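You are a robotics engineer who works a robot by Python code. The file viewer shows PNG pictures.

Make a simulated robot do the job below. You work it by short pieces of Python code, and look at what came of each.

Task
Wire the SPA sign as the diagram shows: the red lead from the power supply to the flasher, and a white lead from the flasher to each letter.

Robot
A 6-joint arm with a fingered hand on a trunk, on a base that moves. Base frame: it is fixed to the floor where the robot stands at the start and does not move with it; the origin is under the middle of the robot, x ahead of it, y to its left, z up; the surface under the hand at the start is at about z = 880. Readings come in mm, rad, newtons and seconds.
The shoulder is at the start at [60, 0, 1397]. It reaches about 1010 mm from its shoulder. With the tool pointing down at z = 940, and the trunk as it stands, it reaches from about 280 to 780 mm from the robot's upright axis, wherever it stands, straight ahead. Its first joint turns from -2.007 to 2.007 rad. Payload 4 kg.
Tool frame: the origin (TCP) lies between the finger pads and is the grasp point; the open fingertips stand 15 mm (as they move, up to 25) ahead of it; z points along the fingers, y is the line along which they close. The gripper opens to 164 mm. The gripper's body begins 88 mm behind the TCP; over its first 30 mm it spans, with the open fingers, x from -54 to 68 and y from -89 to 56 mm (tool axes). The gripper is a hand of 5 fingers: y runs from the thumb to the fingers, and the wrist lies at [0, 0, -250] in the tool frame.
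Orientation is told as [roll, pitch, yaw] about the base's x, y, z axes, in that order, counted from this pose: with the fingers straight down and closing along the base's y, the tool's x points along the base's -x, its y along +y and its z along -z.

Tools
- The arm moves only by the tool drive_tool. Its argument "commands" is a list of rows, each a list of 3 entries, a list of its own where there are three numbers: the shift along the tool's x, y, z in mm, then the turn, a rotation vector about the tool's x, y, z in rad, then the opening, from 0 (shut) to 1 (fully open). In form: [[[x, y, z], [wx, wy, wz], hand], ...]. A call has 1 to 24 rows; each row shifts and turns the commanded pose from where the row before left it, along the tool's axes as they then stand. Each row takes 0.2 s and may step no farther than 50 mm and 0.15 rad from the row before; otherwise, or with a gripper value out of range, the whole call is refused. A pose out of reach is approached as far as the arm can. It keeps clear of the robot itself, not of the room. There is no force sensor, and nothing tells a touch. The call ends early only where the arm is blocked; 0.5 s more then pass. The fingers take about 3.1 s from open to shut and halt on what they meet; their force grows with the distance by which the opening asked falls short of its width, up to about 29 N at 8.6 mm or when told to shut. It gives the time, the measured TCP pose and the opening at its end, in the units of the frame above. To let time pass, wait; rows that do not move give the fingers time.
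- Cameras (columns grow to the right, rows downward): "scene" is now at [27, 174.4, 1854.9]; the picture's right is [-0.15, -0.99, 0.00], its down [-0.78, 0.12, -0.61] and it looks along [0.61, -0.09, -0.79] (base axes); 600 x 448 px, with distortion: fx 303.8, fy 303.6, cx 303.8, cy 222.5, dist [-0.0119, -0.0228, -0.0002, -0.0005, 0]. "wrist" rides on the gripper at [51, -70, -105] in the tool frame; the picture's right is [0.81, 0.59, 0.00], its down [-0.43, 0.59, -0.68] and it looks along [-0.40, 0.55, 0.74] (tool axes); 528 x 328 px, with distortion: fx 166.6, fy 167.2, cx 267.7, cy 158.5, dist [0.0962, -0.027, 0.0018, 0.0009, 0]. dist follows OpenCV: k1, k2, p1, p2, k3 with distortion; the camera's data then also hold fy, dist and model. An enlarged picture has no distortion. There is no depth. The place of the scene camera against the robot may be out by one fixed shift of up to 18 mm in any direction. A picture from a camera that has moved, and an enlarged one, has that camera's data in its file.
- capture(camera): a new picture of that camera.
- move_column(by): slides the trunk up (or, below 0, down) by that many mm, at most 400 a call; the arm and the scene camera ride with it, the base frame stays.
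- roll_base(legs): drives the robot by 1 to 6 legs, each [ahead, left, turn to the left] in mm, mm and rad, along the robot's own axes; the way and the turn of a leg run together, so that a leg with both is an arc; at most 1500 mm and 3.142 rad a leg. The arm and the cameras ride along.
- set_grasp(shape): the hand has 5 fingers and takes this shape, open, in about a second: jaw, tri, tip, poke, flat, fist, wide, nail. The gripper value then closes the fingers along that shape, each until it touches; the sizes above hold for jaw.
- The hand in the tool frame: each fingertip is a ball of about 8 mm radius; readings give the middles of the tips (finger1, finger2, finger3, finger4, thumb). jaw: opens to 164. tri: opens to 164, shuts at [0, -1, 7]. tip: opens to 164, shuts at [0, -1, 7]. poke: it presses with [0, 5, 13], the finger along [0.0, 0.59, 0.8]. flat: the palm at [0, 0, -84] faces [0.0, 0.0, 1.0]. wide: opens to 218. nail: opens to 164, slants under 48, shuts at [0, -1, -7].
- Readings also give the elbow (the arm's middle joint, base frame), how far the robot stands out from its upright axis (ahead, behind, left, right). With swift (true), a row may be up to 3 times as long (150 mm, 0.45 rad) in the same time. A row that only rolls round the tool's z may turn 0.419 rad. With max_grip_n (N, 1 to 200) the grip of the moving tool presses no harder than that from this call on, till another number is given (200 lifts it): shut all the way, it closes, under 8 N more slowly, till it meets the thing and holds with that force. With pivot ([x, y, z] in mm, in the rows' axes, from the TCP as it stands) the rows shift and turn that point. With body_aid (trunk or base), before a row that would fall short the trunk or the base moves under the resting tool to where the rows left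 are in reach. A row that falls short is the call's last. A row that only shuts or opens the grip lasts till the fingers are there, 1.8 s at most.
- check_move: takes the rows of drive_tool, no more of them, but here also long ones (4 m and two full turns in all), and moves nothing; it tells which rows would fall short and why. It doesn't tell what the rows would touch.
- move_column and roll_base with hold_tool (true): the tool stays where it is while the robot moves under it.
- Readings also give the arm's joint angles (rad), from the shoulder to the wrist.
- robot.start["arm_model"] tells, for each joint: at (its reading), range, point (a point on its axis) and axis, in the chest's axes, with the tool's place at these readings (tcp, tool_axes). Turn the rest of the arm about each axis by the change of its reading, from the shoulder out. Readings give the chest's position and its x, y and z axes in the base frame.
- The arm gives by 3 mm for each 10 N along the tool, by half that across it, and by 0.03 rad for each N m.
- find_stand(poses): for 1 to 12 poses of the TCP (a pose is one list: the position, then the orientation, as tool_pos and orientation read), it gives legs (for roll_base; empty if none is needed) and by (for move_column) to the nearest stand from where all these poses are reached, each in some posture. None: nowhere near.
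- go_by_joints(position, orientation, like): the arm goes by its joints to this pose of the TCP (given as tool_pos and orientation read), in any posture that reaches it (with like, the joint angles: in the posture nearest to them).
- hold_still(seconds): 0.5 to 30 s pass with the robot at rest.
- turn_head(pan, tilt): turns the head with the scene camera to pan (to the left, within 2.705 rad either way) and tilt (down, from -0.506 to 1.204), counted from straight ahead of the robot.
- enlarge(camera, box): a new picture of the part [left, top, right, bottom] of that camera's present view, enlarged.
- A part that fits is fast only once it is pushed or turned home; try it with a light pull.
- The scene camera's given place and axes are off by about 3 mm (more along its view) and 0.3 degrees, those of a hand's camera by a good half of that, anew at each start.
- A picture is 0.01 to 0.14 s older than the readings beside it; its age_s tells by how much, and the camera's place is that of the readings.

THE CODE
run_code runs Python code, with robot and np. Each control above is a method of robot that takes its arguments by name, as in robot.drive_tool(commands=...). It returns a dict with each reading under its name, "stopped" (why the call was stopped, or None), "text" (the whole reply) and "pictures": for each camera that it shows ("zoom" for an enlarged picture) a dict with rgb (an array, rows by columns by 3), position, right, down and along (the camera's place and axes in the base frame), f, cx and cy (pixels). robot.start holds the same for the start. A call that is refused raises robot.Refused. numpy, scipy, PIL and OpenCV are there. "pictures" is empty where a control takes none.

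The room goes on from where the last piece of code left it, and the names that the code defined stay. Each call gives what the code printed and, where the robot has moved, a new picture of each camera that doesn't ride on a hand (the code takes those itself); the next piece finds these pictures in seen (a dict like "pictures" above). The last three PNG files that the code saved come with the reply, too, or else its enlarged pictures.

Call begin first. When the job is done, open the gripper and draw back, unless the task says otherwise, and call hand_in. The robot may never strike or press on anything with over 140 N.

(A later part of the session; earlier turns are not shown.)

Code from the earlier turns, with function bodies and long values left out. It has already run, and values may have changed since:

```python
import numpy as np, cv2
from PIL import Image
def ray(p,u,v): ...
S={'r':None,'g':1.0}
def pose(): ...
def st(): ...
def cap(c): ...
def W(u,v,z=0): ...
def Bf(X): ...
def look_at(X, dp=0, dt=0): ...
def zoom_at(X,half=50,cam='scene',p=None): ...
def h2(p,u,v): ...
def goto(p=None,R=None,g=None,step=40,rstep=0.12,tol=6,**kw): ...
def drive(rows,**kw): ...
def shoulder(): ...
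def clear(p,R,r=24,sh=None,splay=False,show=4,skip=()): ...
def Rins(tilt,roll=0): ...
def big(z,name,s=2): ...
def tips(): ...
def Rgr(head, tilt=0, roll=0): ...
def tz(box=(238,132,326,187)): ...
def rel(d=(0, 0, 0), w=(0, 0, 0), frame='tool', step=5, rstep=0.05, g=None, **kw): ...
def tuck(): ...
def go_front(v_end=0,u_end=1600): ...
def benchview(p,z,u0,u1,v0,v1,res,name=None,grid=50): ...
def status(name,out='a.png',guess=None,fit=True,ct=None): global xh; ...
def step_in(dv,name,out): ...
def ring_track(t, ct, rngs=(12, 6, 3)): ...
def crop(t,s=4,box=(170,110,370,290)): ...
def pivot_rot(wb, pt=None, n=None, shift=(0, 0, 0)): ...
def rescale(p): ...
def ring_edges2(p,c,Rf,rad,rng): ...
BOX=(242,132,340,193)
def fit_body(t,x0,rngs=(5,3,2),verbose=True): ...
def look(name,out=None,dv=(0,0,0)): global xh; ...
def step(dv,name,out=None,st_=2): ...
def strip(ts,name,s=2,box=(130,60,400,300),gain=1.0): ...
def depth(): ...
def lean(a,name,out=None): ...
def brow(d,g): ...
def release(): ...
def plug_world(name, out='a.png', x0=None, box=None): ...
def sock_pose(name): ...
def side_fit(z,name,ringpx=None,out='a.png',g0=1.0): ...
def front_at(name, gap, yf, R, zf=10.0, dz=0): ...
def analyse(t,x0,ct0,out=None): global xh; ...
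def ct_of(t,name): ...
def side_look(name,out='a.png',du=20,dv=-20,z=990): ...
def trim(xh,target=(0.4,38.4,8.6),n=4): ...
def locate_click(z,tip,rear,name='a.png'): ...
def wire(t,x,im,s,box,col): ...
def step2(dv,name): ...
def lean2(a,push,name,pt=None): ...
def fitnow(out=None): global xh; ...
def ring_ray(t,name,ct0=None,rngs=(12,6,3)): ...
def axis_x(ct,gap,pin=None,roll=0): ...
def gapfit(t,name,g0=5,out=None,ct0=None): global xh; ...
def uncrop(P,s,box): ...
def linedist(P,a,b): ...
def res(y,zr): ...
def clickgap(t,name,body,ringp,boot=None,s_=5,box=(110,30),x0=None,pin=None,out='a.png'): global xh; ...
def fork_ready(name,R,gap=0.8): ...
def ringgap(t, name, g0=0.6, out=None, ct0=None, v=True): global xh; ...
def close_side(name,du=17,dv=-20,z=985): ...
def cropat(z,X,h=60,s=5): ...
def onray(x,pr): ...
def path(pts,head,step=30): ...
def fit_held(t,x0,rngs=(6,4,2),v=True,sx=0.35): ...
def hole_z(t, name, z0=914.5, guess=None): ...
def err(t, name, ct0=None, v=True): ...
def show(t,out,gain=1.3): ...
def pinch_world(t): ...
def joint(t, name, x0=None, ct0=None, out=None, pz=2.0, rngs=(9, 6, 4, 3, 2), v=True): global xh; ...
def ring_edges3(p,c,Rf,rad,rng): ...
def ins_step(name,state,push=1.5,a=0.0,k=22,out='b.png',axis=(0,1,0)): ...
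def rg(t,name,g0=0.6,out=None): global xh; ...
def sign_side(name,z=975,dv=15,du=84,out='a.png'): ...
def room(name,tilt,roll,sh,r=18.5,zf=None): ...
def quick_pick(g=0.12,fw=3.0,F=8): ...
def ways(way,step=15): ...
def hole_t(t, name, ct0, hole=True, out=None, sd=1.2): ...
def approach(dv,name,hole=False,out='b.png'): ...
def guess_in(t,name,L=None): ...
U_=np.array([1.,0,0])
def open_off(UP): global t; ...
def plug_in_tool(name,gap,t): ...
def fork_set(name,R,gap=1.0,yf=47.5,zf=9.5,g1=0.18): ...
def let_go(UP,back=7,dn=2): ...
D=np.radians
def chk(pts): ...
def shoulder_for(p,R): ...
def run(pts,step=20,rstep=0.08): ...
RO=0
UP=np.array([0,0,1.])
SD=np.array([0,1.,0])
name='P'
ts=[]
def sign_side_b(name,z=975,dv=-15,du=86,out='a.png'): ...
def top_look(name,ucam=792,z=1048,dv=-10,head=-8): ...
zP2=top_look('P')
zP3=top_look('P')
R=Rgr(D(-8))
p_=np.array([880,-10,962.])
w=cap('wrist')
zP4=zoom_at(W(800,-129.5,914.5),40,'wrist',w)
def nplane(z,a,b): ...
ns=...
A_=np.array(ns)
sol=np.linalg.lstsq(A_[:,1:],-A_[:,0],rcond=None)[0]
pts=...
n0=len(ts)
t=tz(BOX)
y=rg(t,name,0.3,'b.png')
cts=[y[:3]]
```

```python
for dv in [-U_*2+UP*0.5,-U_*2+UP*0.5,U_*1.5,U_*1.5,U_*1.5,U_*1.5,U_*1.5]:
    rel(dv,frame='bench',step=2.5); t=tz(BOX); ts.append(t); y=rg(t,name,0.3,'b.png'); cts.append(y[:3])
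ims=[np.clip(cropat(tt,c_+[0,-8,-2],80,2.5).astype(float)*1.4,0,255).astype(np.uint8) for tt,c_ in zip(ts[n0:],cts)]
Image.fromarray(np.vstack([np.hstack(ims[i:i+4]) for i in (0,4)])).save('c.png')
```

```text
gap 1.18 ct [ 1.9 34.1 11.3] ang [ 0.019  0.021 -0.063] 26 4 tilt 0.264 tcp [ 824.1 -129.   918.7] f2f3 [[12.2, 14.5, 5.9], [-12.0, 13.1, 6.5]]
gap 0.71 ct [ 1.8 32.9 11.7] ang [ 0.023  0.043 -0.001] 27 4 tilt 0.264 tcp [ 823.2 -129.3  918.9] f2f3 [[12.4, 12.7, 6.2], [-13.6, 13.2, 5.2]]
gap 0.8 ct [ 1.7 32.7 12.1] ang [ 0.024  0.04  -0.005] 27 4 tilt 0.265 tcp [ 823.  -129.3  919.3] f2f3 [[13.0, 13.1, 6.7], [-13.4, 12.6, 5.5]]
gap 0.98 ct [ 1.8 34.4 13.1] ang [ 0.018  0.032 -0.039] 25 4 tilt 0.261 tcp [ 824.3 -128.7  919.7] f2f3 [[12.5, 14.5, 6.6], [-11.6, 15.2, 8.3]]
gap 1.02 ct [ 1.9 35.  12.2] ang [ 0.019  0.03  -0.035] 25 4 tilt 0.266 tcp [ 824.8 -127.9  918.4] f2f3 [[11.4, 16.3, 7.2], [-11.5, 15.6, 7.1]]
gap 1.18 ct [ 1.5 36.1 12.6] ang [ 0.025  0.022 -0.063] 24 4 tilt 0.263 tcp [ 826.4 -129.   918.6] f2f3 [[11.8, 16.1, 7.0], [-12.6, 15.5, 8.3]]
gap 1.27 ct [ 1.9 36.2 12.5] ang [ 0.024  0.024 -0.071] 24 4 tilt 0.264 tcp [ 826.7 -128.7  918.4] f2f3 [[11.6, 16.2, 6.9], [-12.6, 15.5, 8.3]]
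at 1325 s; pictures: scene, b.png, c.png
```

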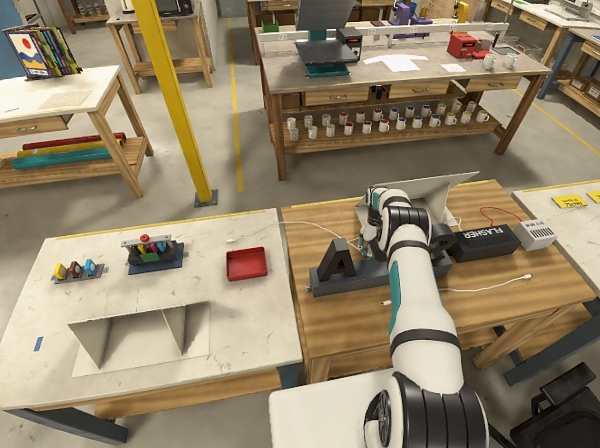

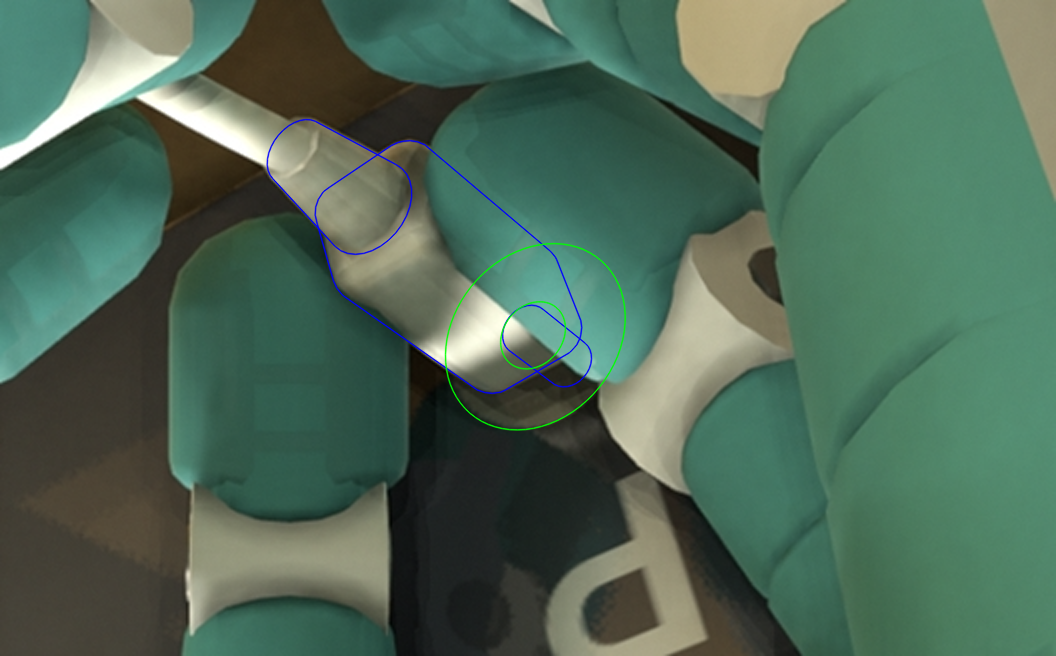

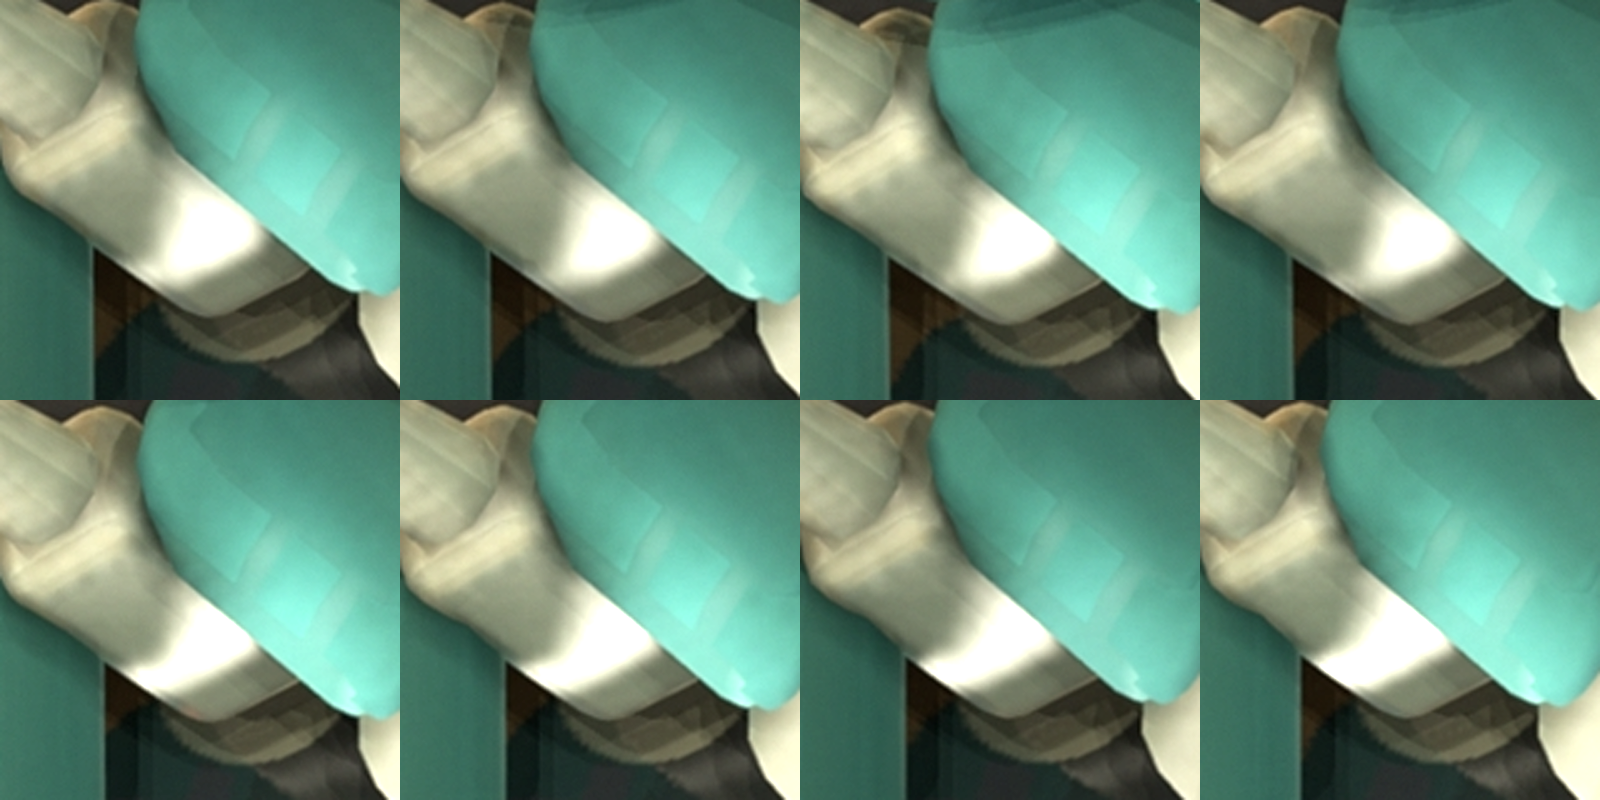

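```python
for dv in [U_*1.5,U_*1.5,U_*1.5]:
    rel(dv,frame='bench',step=2.5); t=tz(BOX); ts.append(t); y=rg(t,name,0.3,'b.png'); cts.append(y[:3])
    if y[3]>2.5: break
ims=[np.clip(cropat(tt,c_+[0,-8,-2],80,2.5).astype(float)*1.4,0,255).astype(np.uint8) for tt,c_ in zip(ts[n0:],cts)]
Image.fromarray(np.hstack(ims[-4:])).save('c.png')
```

```text
gap 1.57 ct [ 1.  38.8 14.5] ang [ 0.011  0.029 -0.022] 23 4 tilt 0.268 tcp [ 826.7 -128.3  919. ] f2f3 [[11.6, 16.2, 6.9], [-12.1, 16.1, 6.8]]
gap 1.59 ct [ 1.4 39.1 14.2] ang [ 0.011  0.027 -0.009] 22 4 tilt 0.269 tcp [ 827.6 -128.3  917.8] f2f3 [[11.6, 16.2, 6.9], [-11.2, 16.3, 6.9]]
gap 2.1 ct [ 1.3 40.2 14.2] ang [ 0.017  0.024 -0.056] 24 4 tilt 0.268 tcp [ 828.6 -129.   917.3] f2f3 [[11.6, 16.2, 6.9], [-11.2, 16.3, 6.9]]
at 1327 s; pictures: scene, b.png, c.png
```

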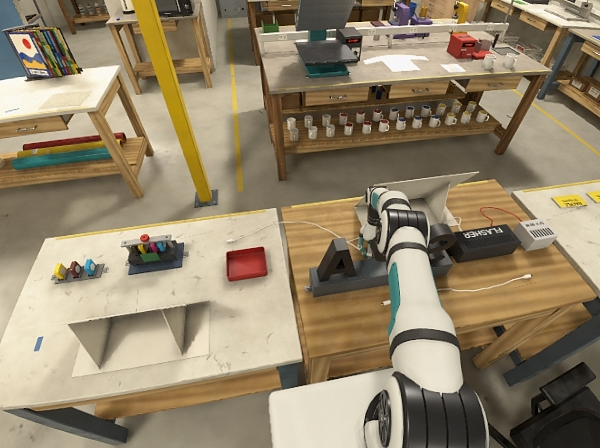

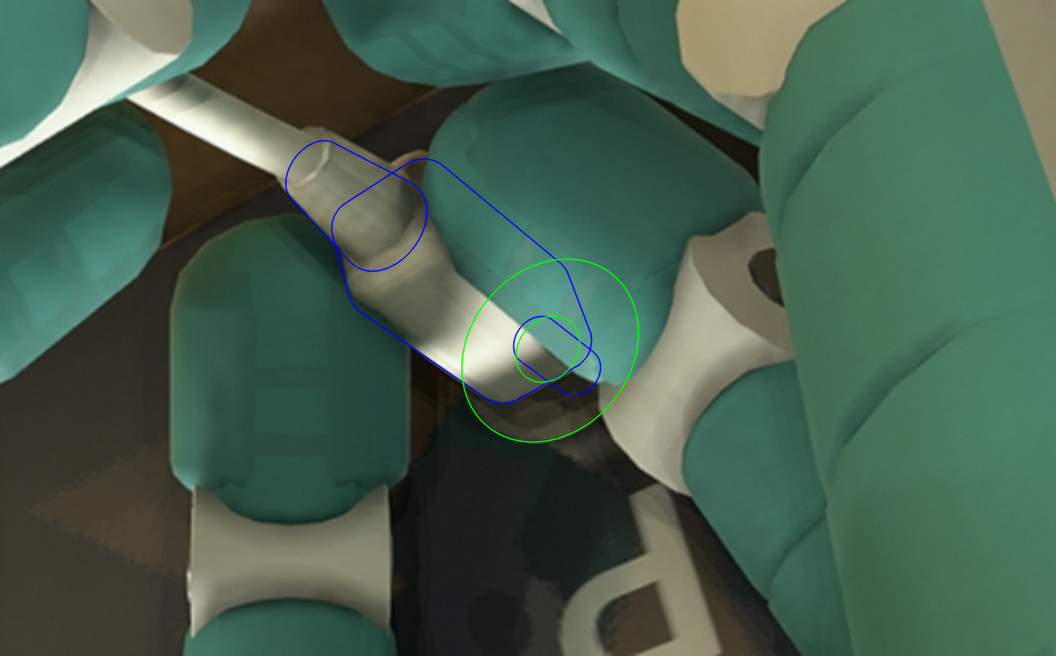

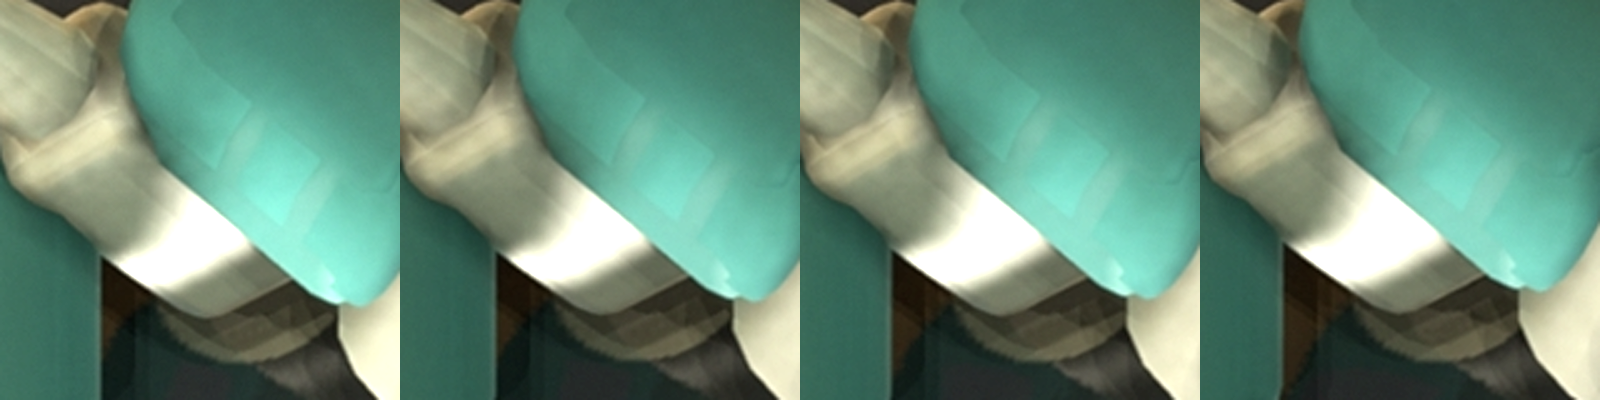

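```python
S['g']=0.12; drive([brow(U_*2,0.16),brow(U_*3+UP,0.2),brow(U_*3+UP*4,0.24),brow(U_*3+UP*6,0.24),brow(U_*2+UP*8,0.24),brow(UP*6,0.24)],max_grip_n=3); tips()
pts=[((858,-110,985),Rins(0.1)),((872,-70,990),Rgr(D(-140),0)),((878,-70,1000),Rgr(D(-80),0)),((880,-100,1048),Rgr(D(-20),0))]
run(pts,step=12,rstep=0.1); zP5=top_look('P'); big(zP5,'a.png')
```

```text
w 39.2 tips [[25.9, -7.4, 6.7], [16.3, 21.7, 6.0], [-16.4, 23.0, 5.9], [-26.2, -7.8, 6.9], [0.3, -28.3, 6.3]] tcp [ 846.2 -127.9  944.4]
[ 854.32 -139.5  1048.  ] [('letters', 'th', 11.1), ('card', 'palm', 60.6), ('sign', 'th', 89.7), ('table', 'f1', 152.5)]
cam [ 793.439  -79.463 1153.5  ]
at 1337 s; pictures: scene, a.png
```

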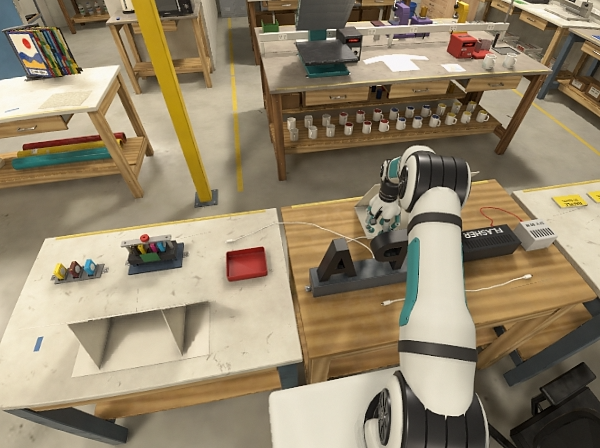

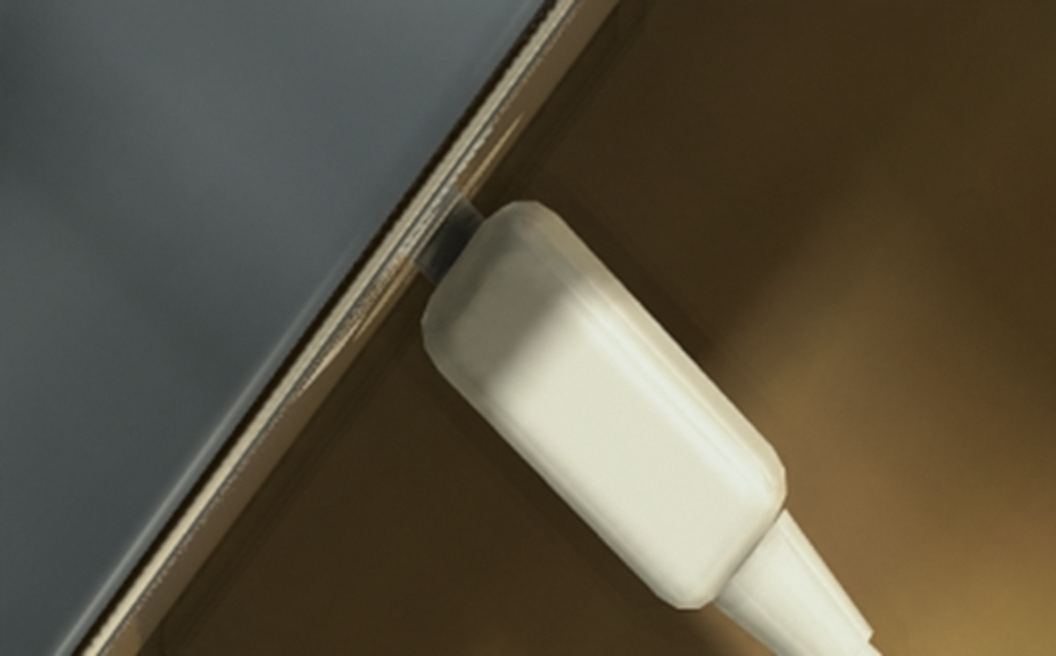

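```python
def to_ins_P():
    run([((880,-110,1040),Rgr(D(-20),0)),((880,-90,990),Rgr(D(-40),0)),((878,-70,990),Rgr(D(-80),0)),((872,-70,990),Rgr(D(-140),0)),((858,-110,985),Rins(0.1)),((850,-129,960),Rins(0.22))],step=12,rstep=0.1)
def from_ins_P():
    run([((858,-110,985),Rins(0.1)),((872,-70,990),Rgr(D(-140),0)),((878,-70,1000),Rgr(D(-80),0)),((880,-100,1048),Rgr(D(-20),0))],step=12,rstep=0.1)
to_ins_P()
t=fork_set(name,Rins(0.24,RO),2.2,yf=50,zf=9.0)
drive([brow(-U_*0.5-UP*0.5,0.14),brow(-U_*1,0.085),brow([0,0,0],0.07)],max_grip_n=3); n0=len(ts); t=tz(BOX); ts.append(t); tips(); y=rg(t,name,2.2,'a.png'); cts=[y[:3]]
for i in range(5):
    rel(-U_*2.2+UP*0.4,frame='bench',step=2.5); t=tz(BOX); ts.append(t); y=rg(t,name,1.0,'b.png'); cts.append(y[:3])
strip(ts[n0:],'c.png',2,(130,60,400,300),1.3)
```

```text
[('sign', 'f2', 19.2), ('letters', 'f2', 21.4), ('card', 'wrist', 28.2)]
in hand [ 2.215 41.672 34.078 -0.011  0.311  0.051] tip [ 2.309 50.45  36.902] 48 (48, 0.029291019018319587)
pred [ 0.53  46.149 39.048] on ray [ 0.4   45.832 39.257] target [ 0.5  50.   17.32]
in hand [ 0.509 43.947 22.812  0.059  0.387  0.031] tip [ 0.003 52.472 26.291] 38 (42, 0.05254031808799475)
pred [ 1.153 49.905 26.003] on ray [-1.16  47.717 27.04 ] target [ 0.5  50.   17.32]
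in hand [ 3.654 46.913 11.603 -0.018  0.231  0.054] tip [ 3.814 55.887 13.716] 44 (47, 0.050630201649980666)
pred [ 2.325 51.6   17.008] on ray [ 1.664 51.831 16.508] target [ 0.5  50.   17.32]
w 22.9 tips [[14.6, -5.2, 5.1], [9.8, 13.6, 5.5], [-9.9, 13.1, 5.2], [-14.2, -4.9, 5.0], [-0.4, -18.0, 5.9]] tcp [ 839.5 -127.   918.4]
gap 2.2 ct [ 2.1 52.5 15.6] ang [0.017 0.05  0.109] 33 18 tilt 0.237 tcp [ 839.4 -127.6  917.9] f2f3 [[9.8, 13.6, 5.5], [-9.9, 13.1, 5.2]]
gap 2.05 ct [ 1.5 50.7 16.6] ang [-0.006  0.055  0.085] 31 16 tilt 0.235 tcp [ 837.7 -128.3  918.1] f2f3 [[9.6, 12.3, 3.8], [-10.1, 10.9, 4.0]]
gap -1.53 ct [ 1.8 48.4 15.6] ang [-0.021  0.046  0.083] 25 17 tilt 0.234 tcp [ 835.1 -127.6  917.8] f2f3 [[10.9, 10.5, 4.0], [-10.1, 10.9, 4.0]]
gap 1.8 ct [ 1.3 47.  16.8] ang [-0.015  0.056  0.106] 26 16 tilt 0.233 tcp [ 833.3 -128.2  918.8] f2f3 [[10.1, 10.0, 4.1], [-10.1, 10.9, 4.0]]
gap 2.06 ct [ 2.  45.6 16.4] ang [-0.023  0.068  0.059] 24 15 tilt 0.233 tcp [ 832.4 -126.9  919. ] f2f3 [[10.1, 10.0, 4.1], [-10.1, 10.9, 4.0]]
gap 2.28 ct [ 1.7 44.5 16.7] ang [-0.024  0.074  0.004] 26 15 tilt 0.232 tcp [ 831.  -127.9  920. ] f2f3 [[9.2, 9.6, 3.1], [-10.1, 9.8, 3.8]]
at 1354 s; pictures: scene, a.png, b.png, c.png
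```

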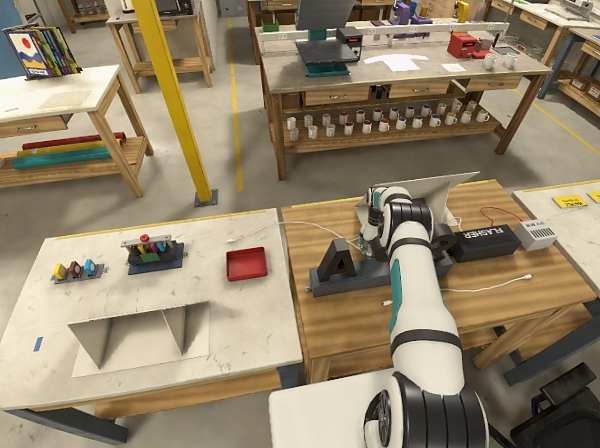

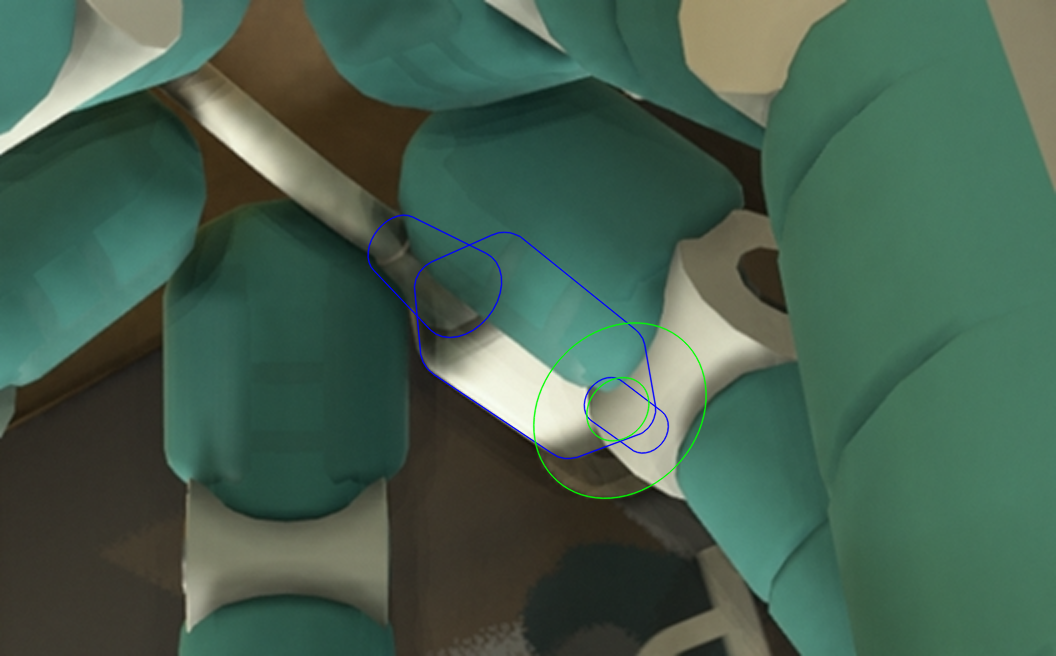

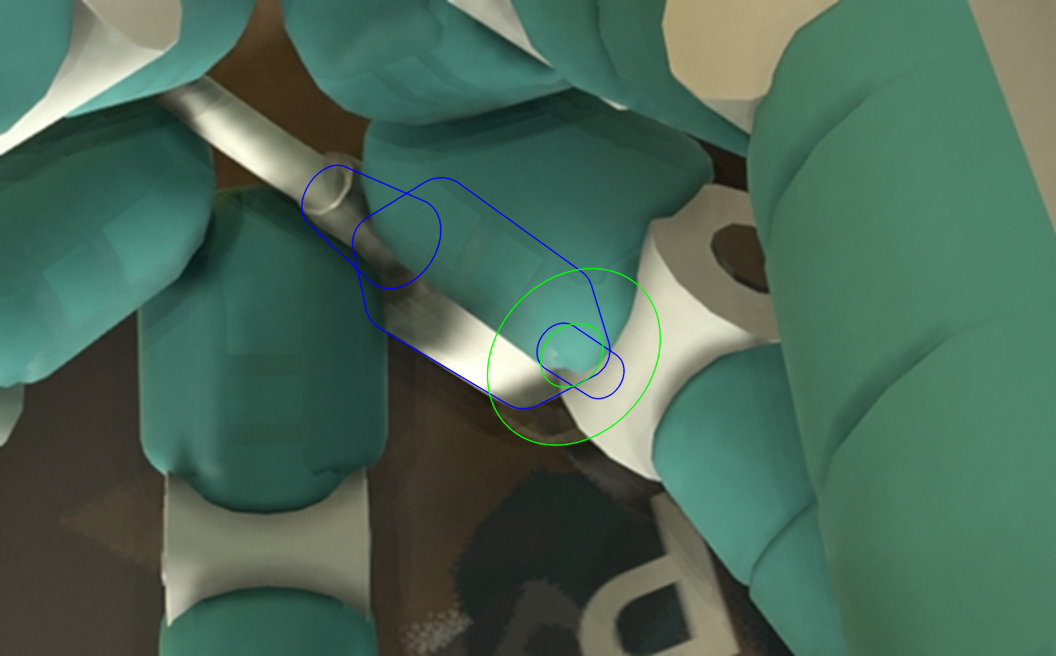

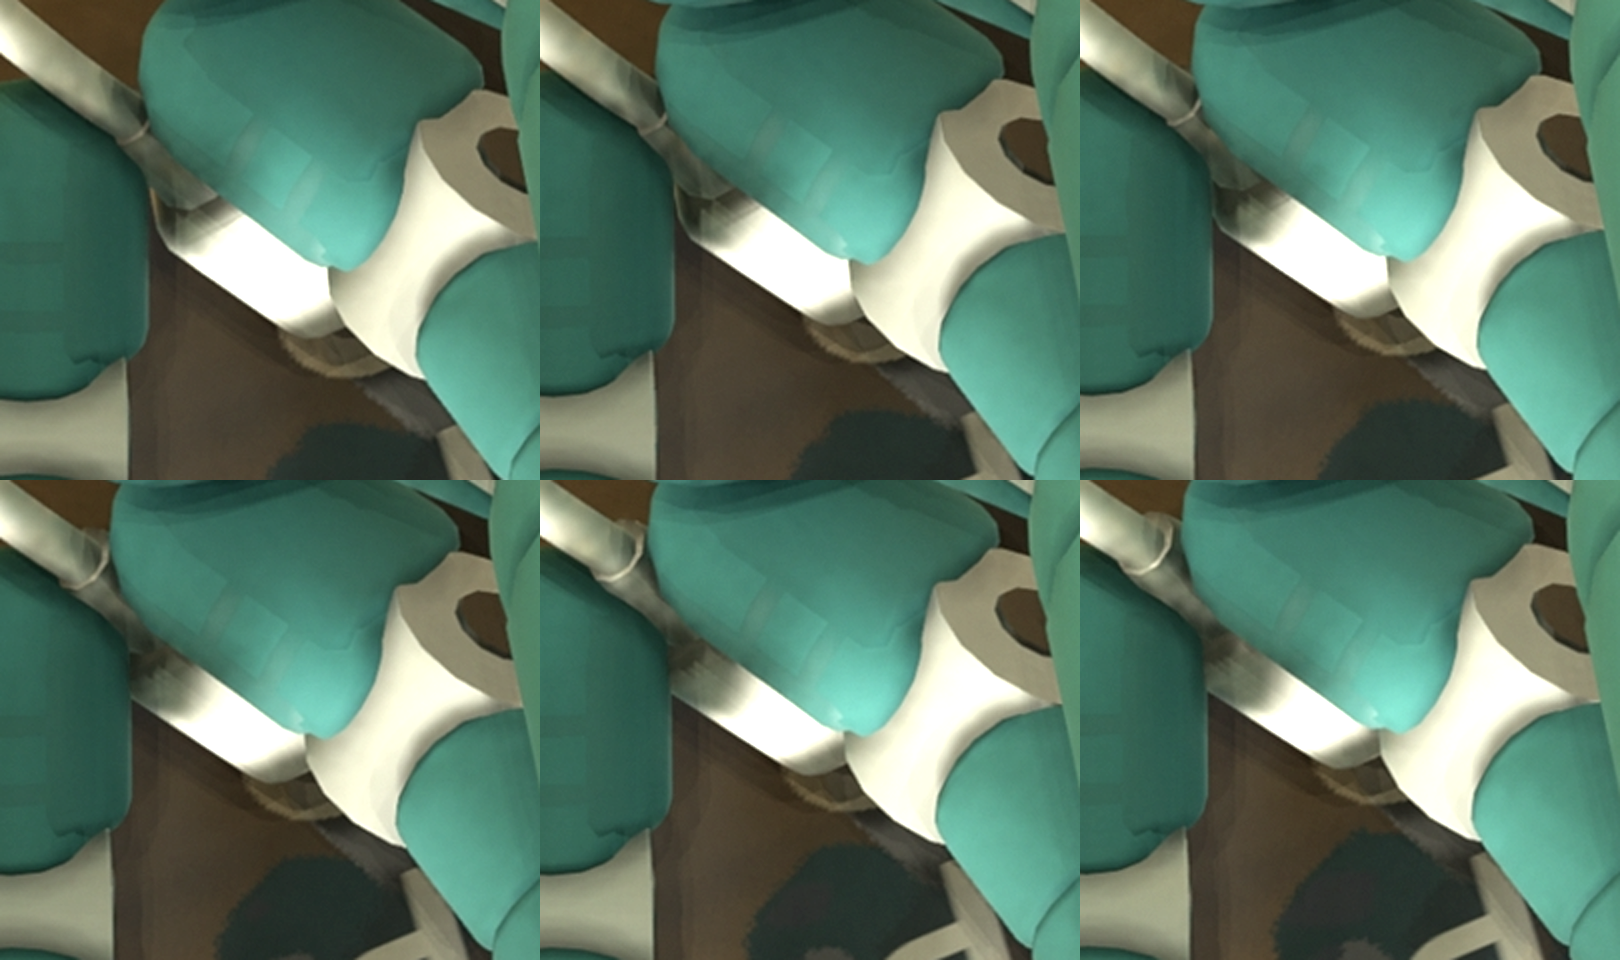

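```python
n0=len(ts)
for dv in [-SD*2-U_*0.5,-U_*2.2,-U_*2.2,-U_*2.2-SD*0.5,-U_*2.2+UP*0.5,-U_*2+UP*0.5]:
    rel(dv,frame='bench',step=2.5); t=tz(BOX); ts.append(t); y=rg(t,name,1.0,'b.png'); cts.append(y[:3])
strip(ts[n0:],'c.png',2,(130,60,400,300),1.3)
```

```text
gap 1.38 ct [ 0.1 43.4 16.8] ang [-0.017  0.048  0.111] 24 18 tilt 0.233 tcp [ 830.6 -129.2  920.7] f2f3 [[9.2, 9.6, 3.1], [-10.1, 9.8, 3.8]]
gap 0.86 ct [ 0.  41.6 16.5] ang [-0.019  0.052  0.112] 23 17 tilt 0.231 tcp [ 828.6 -129.6  920.5] f2f3 [[9.3, 8.3, 3.7], [-9.9, 9.0, 3.5]]
gap -0.23 ct [-0.5 40.9 17.1] ang [-0.02   0.054  0.129] 22 18 tilt 0.23 tcp [ 828.4 -129.   921.3] f2f3 [[9.3, 8.3, 3.7], [-9.9, 9.0, 3.5]]
gap -0.47 ct [-1.  39.1 16.6] ang [-0.02   0.05   0.134] 21 18 tilt 0.23 tcp [ 826.8 -130.1  920.5] f2f3 [[9.7, 6.4, 1.4], [-10.0, 6.8, 3.1]]
gap -0.55 ct [-1.  38.2 16.6] ang [-0.02   0.051  0.13 ] 22 18 tilt 0.228 tcp [ 825.6 -130.3  921.7] f2f3 [[9.2, 5.1, 2.0], [-10.0, 6.8, 3.1]]
gap -0.65 ct [-1.2 36.6 17. ] ang [-0.022  0.057  0.128] 22 18 tilt 0.228 tcp [ 823.6 -130.6  922.4] f2f3 [[9.2, 5.1, 2.0], [-10.9, 5.9, 2.5]]
at 1358 s; pictures: scene, b.png, c.png
```

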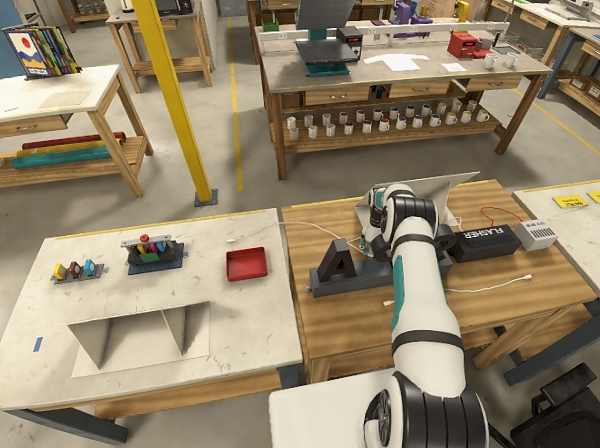

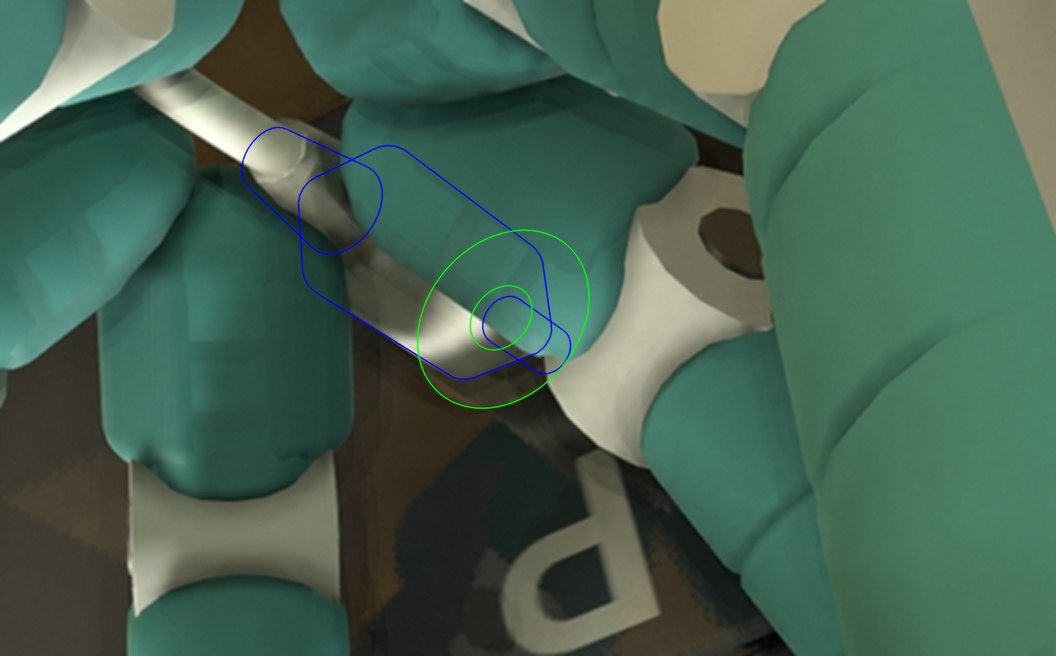

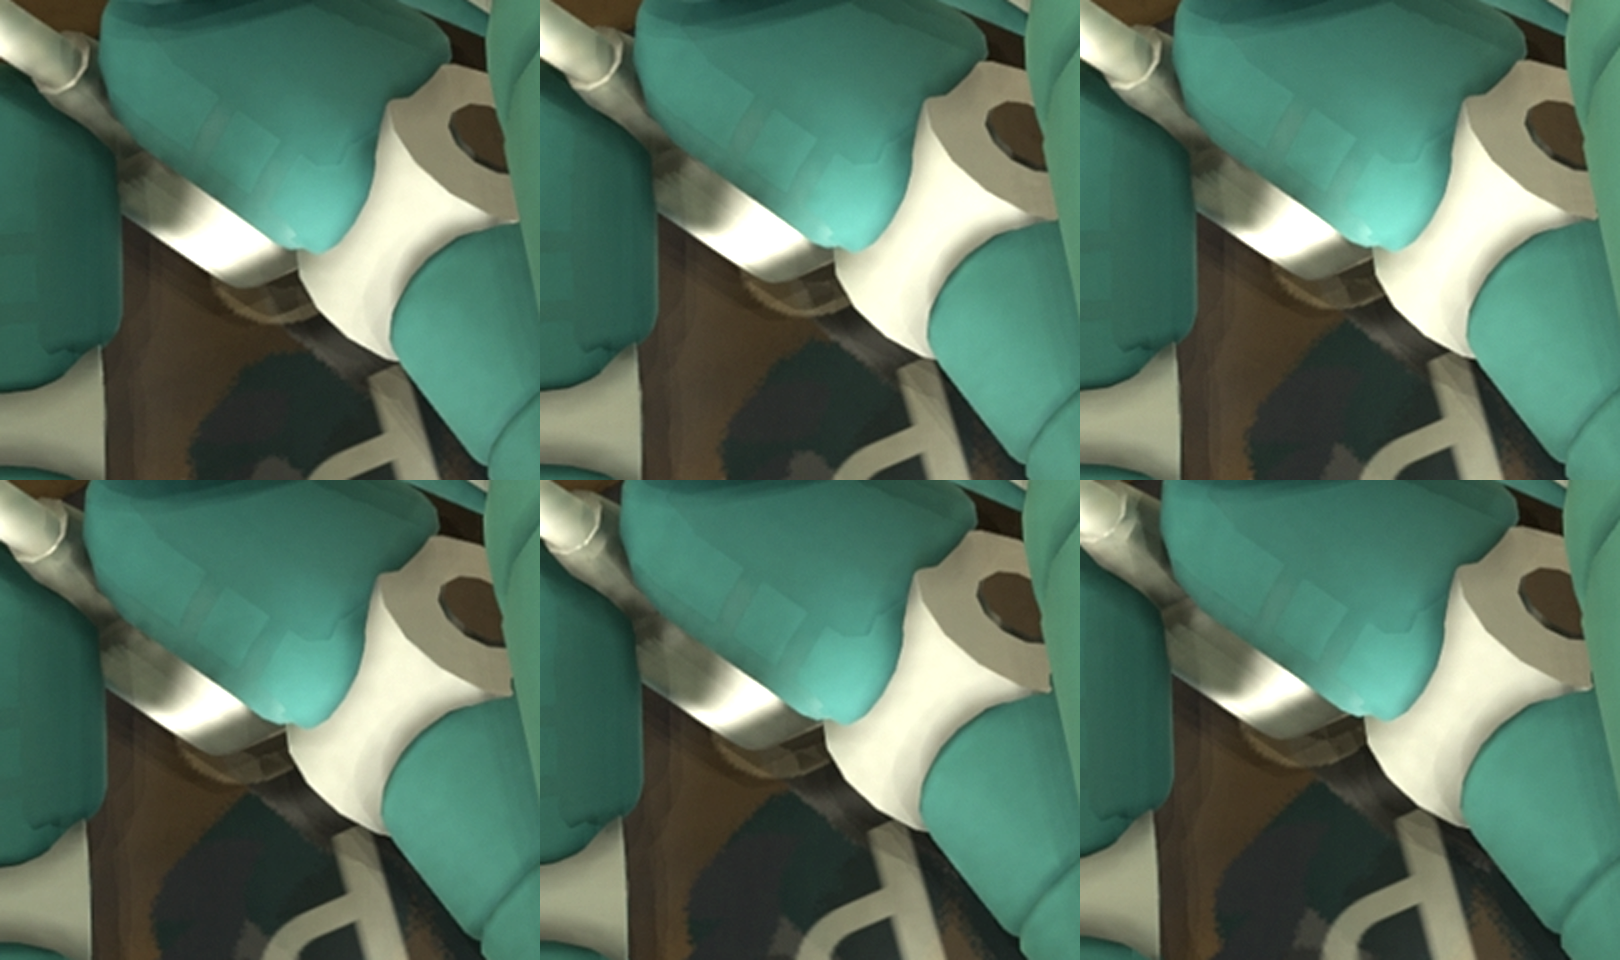

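```python
for dv in [-U_*1.5-SD*1.5,-U_*1.5,SD*2-UP*1.5]:
    rel(dv,frame='bench',step=2.5); t=tz(BOX); ts.append(t); y=rg(t,name,0.0,'b.png')
print(clear(Bf(pose()[0]),pose()[1],12,shoulder()))
def let_go2(UP):
    g=S['g']; drive([brow(U_*3-UP*0.7,g),brow(U_*3-UP*0.7,g+0.02)]); tips()
    drive([brow(U_*3,0.13),brow(U_*3,0.165),brow(U_*3+UP,0.2),brow(U_*3+UP*4,0.24),brow(U_*3+UP*6,0.24),brow(U_*2+UP*8,0.24),brow(UP*6,0.24)]); tips()
let_go2(UP); from_ins_P(); zP6=top_look('P'); big(zP6,'a.png')
```

```text
gap -0.62 ct [-1.1 32.5 14.6] ang [-0.007  0.069  0.108] 27 18 tilt 0.227 tcp [ 820.9 -130.1  922.1] f2f3 [[11.0, 7.5, 2.7], [-12.2, 4.1, 1.7]]
gap -0.66 ct [-1.1 32.1 14.7] ang [-0.012  0.067  0.094] 27 18 tilt 0.228 tcp [ 820.6 -130.2  922.2] f2f3 [[11.0, 7.5, 2.7], [-12.2, 4.1, 1.7]]
gap -0.55 ct [-1.2 32.7 15.3] ang [-0.005  0.073  0.087] 26 18 tilt 0.229 tcp [ 821.8 -131.1  922.6] f2f3 [[11.0, 7.5, 2.7], [-12.2, 4.1, 1.7]]
[('sign', 'f2', 3.8), ('letters', 'f2', 7.5), ('table', 'th', 25.1), ('card', 'wrist', 40.7)]
w 22.8 tips [[14.2, -5.2, 5.3], [11.9, 9.2, 3.7], [-10.6, 4.8, 3.7], [-14.8, -7.3, 4.7], [0.4, -18.8, 5.4]] tcp [ 823.7 -130.3  919.1]
w 39.7 tips [[26.0, -8.2, 5.9], [15.7, 22.7, 6.8], [-16.7, 22.2, 6.2], [-25.7, -9.5, 6.4], [0.2, -27.8, 7.0]] tcp [ 838.  -131.   943.7]
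[ 854.32 -139.5  1048.  ] [('letters', 'th', 11.1), ('card', 'palm', 60.6), ('sign', 'th', 89.7), ('table', 'f1', 152.5)]
cam [ 792.705  -80.493 1152.6  ]
at 1371 s; pictures: scene, b.png, a.png
```

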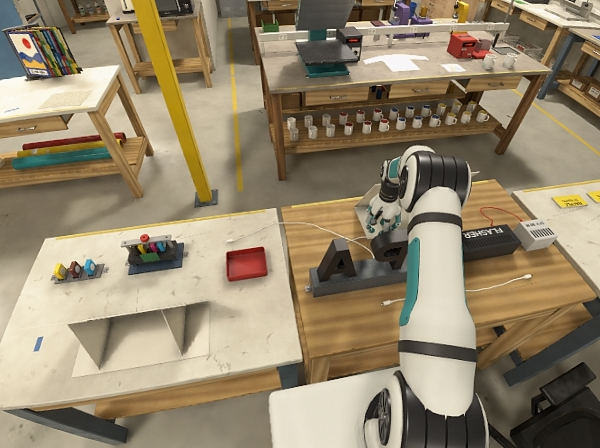

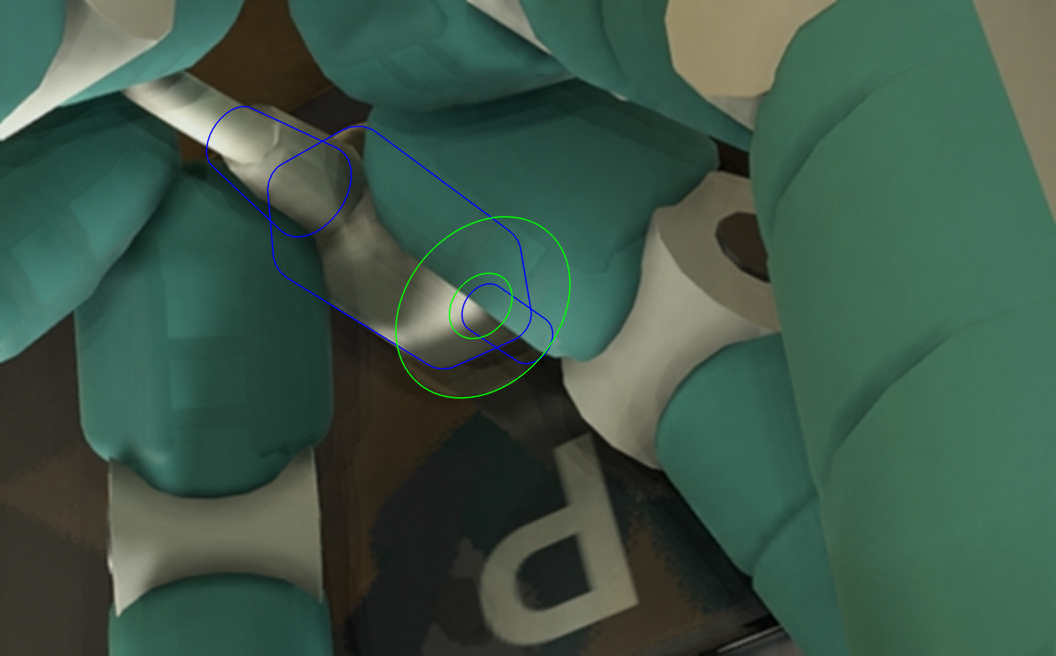

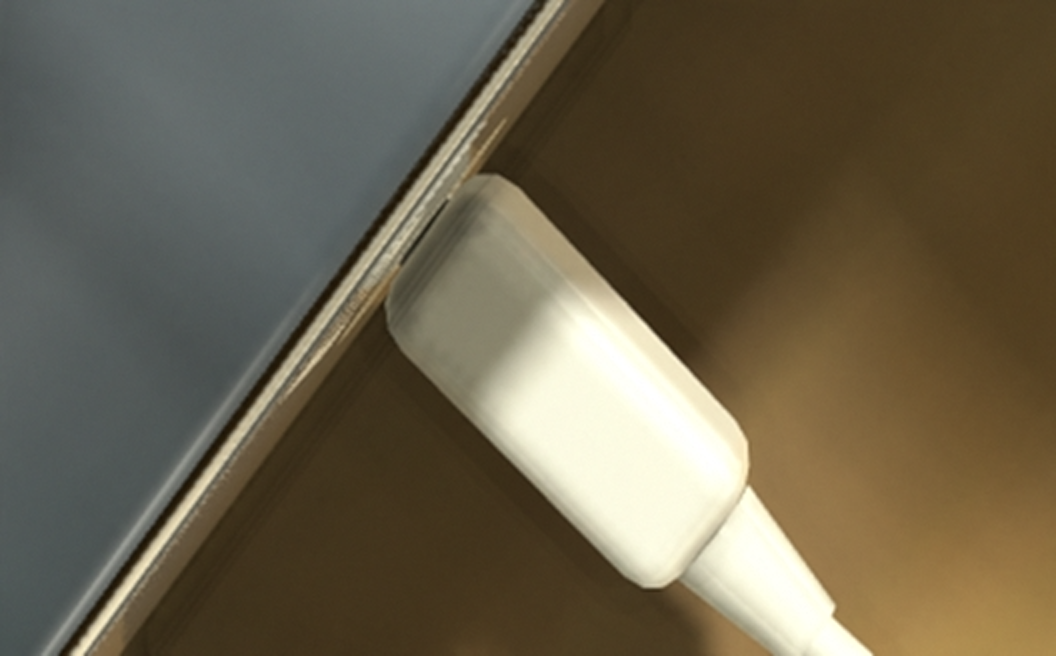

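```python
goto(W(865,-100,1250),Rgr(D(0)),step=25); tuck()
look_at(W(950,150,885)); p=cap('scene'); big(p,'a.png')
go_front(380,1600); st()
look_at(W(1000,250,885),dp=0.0); p=cap('scene'); big(p,'b.png'); benchview(p,884,700,1220,-400,700,1.0,'c.png')
```

```text
base [22.183 99.471 -0.005]
base [ -54.094 1895.004   -0.002]
base [1656.967 1873.367   -0.005]
base [1648.435 1881.009    1.581]
base [1651.781 1878.621    3.135]
base [1684.695 1204.13     3.14 ]
base [1691.614   -4.575    3.134]
base [1600.519  382.743   -3.137]
{'clock': 1425.1, 'tool_pos': [990.9, 696.4, 1400.8], 'orientation': [-0.002, 0.002, 1.88], 'gripper_width': 39.7, 'joint angles': [0.009, -0.122, 0.0, 2.053, 0.002, 1.213, -0.014], 'robot x, y, heading': [1417.6, 835.8, -2.839], 'trunk travel left (down, up)': [-929.0, 61.0], 'stands out': [511.0, 348.0, 308.0, 308.0]}
at 1427 s; pictures: scene, a.png, b.png, c.png
```

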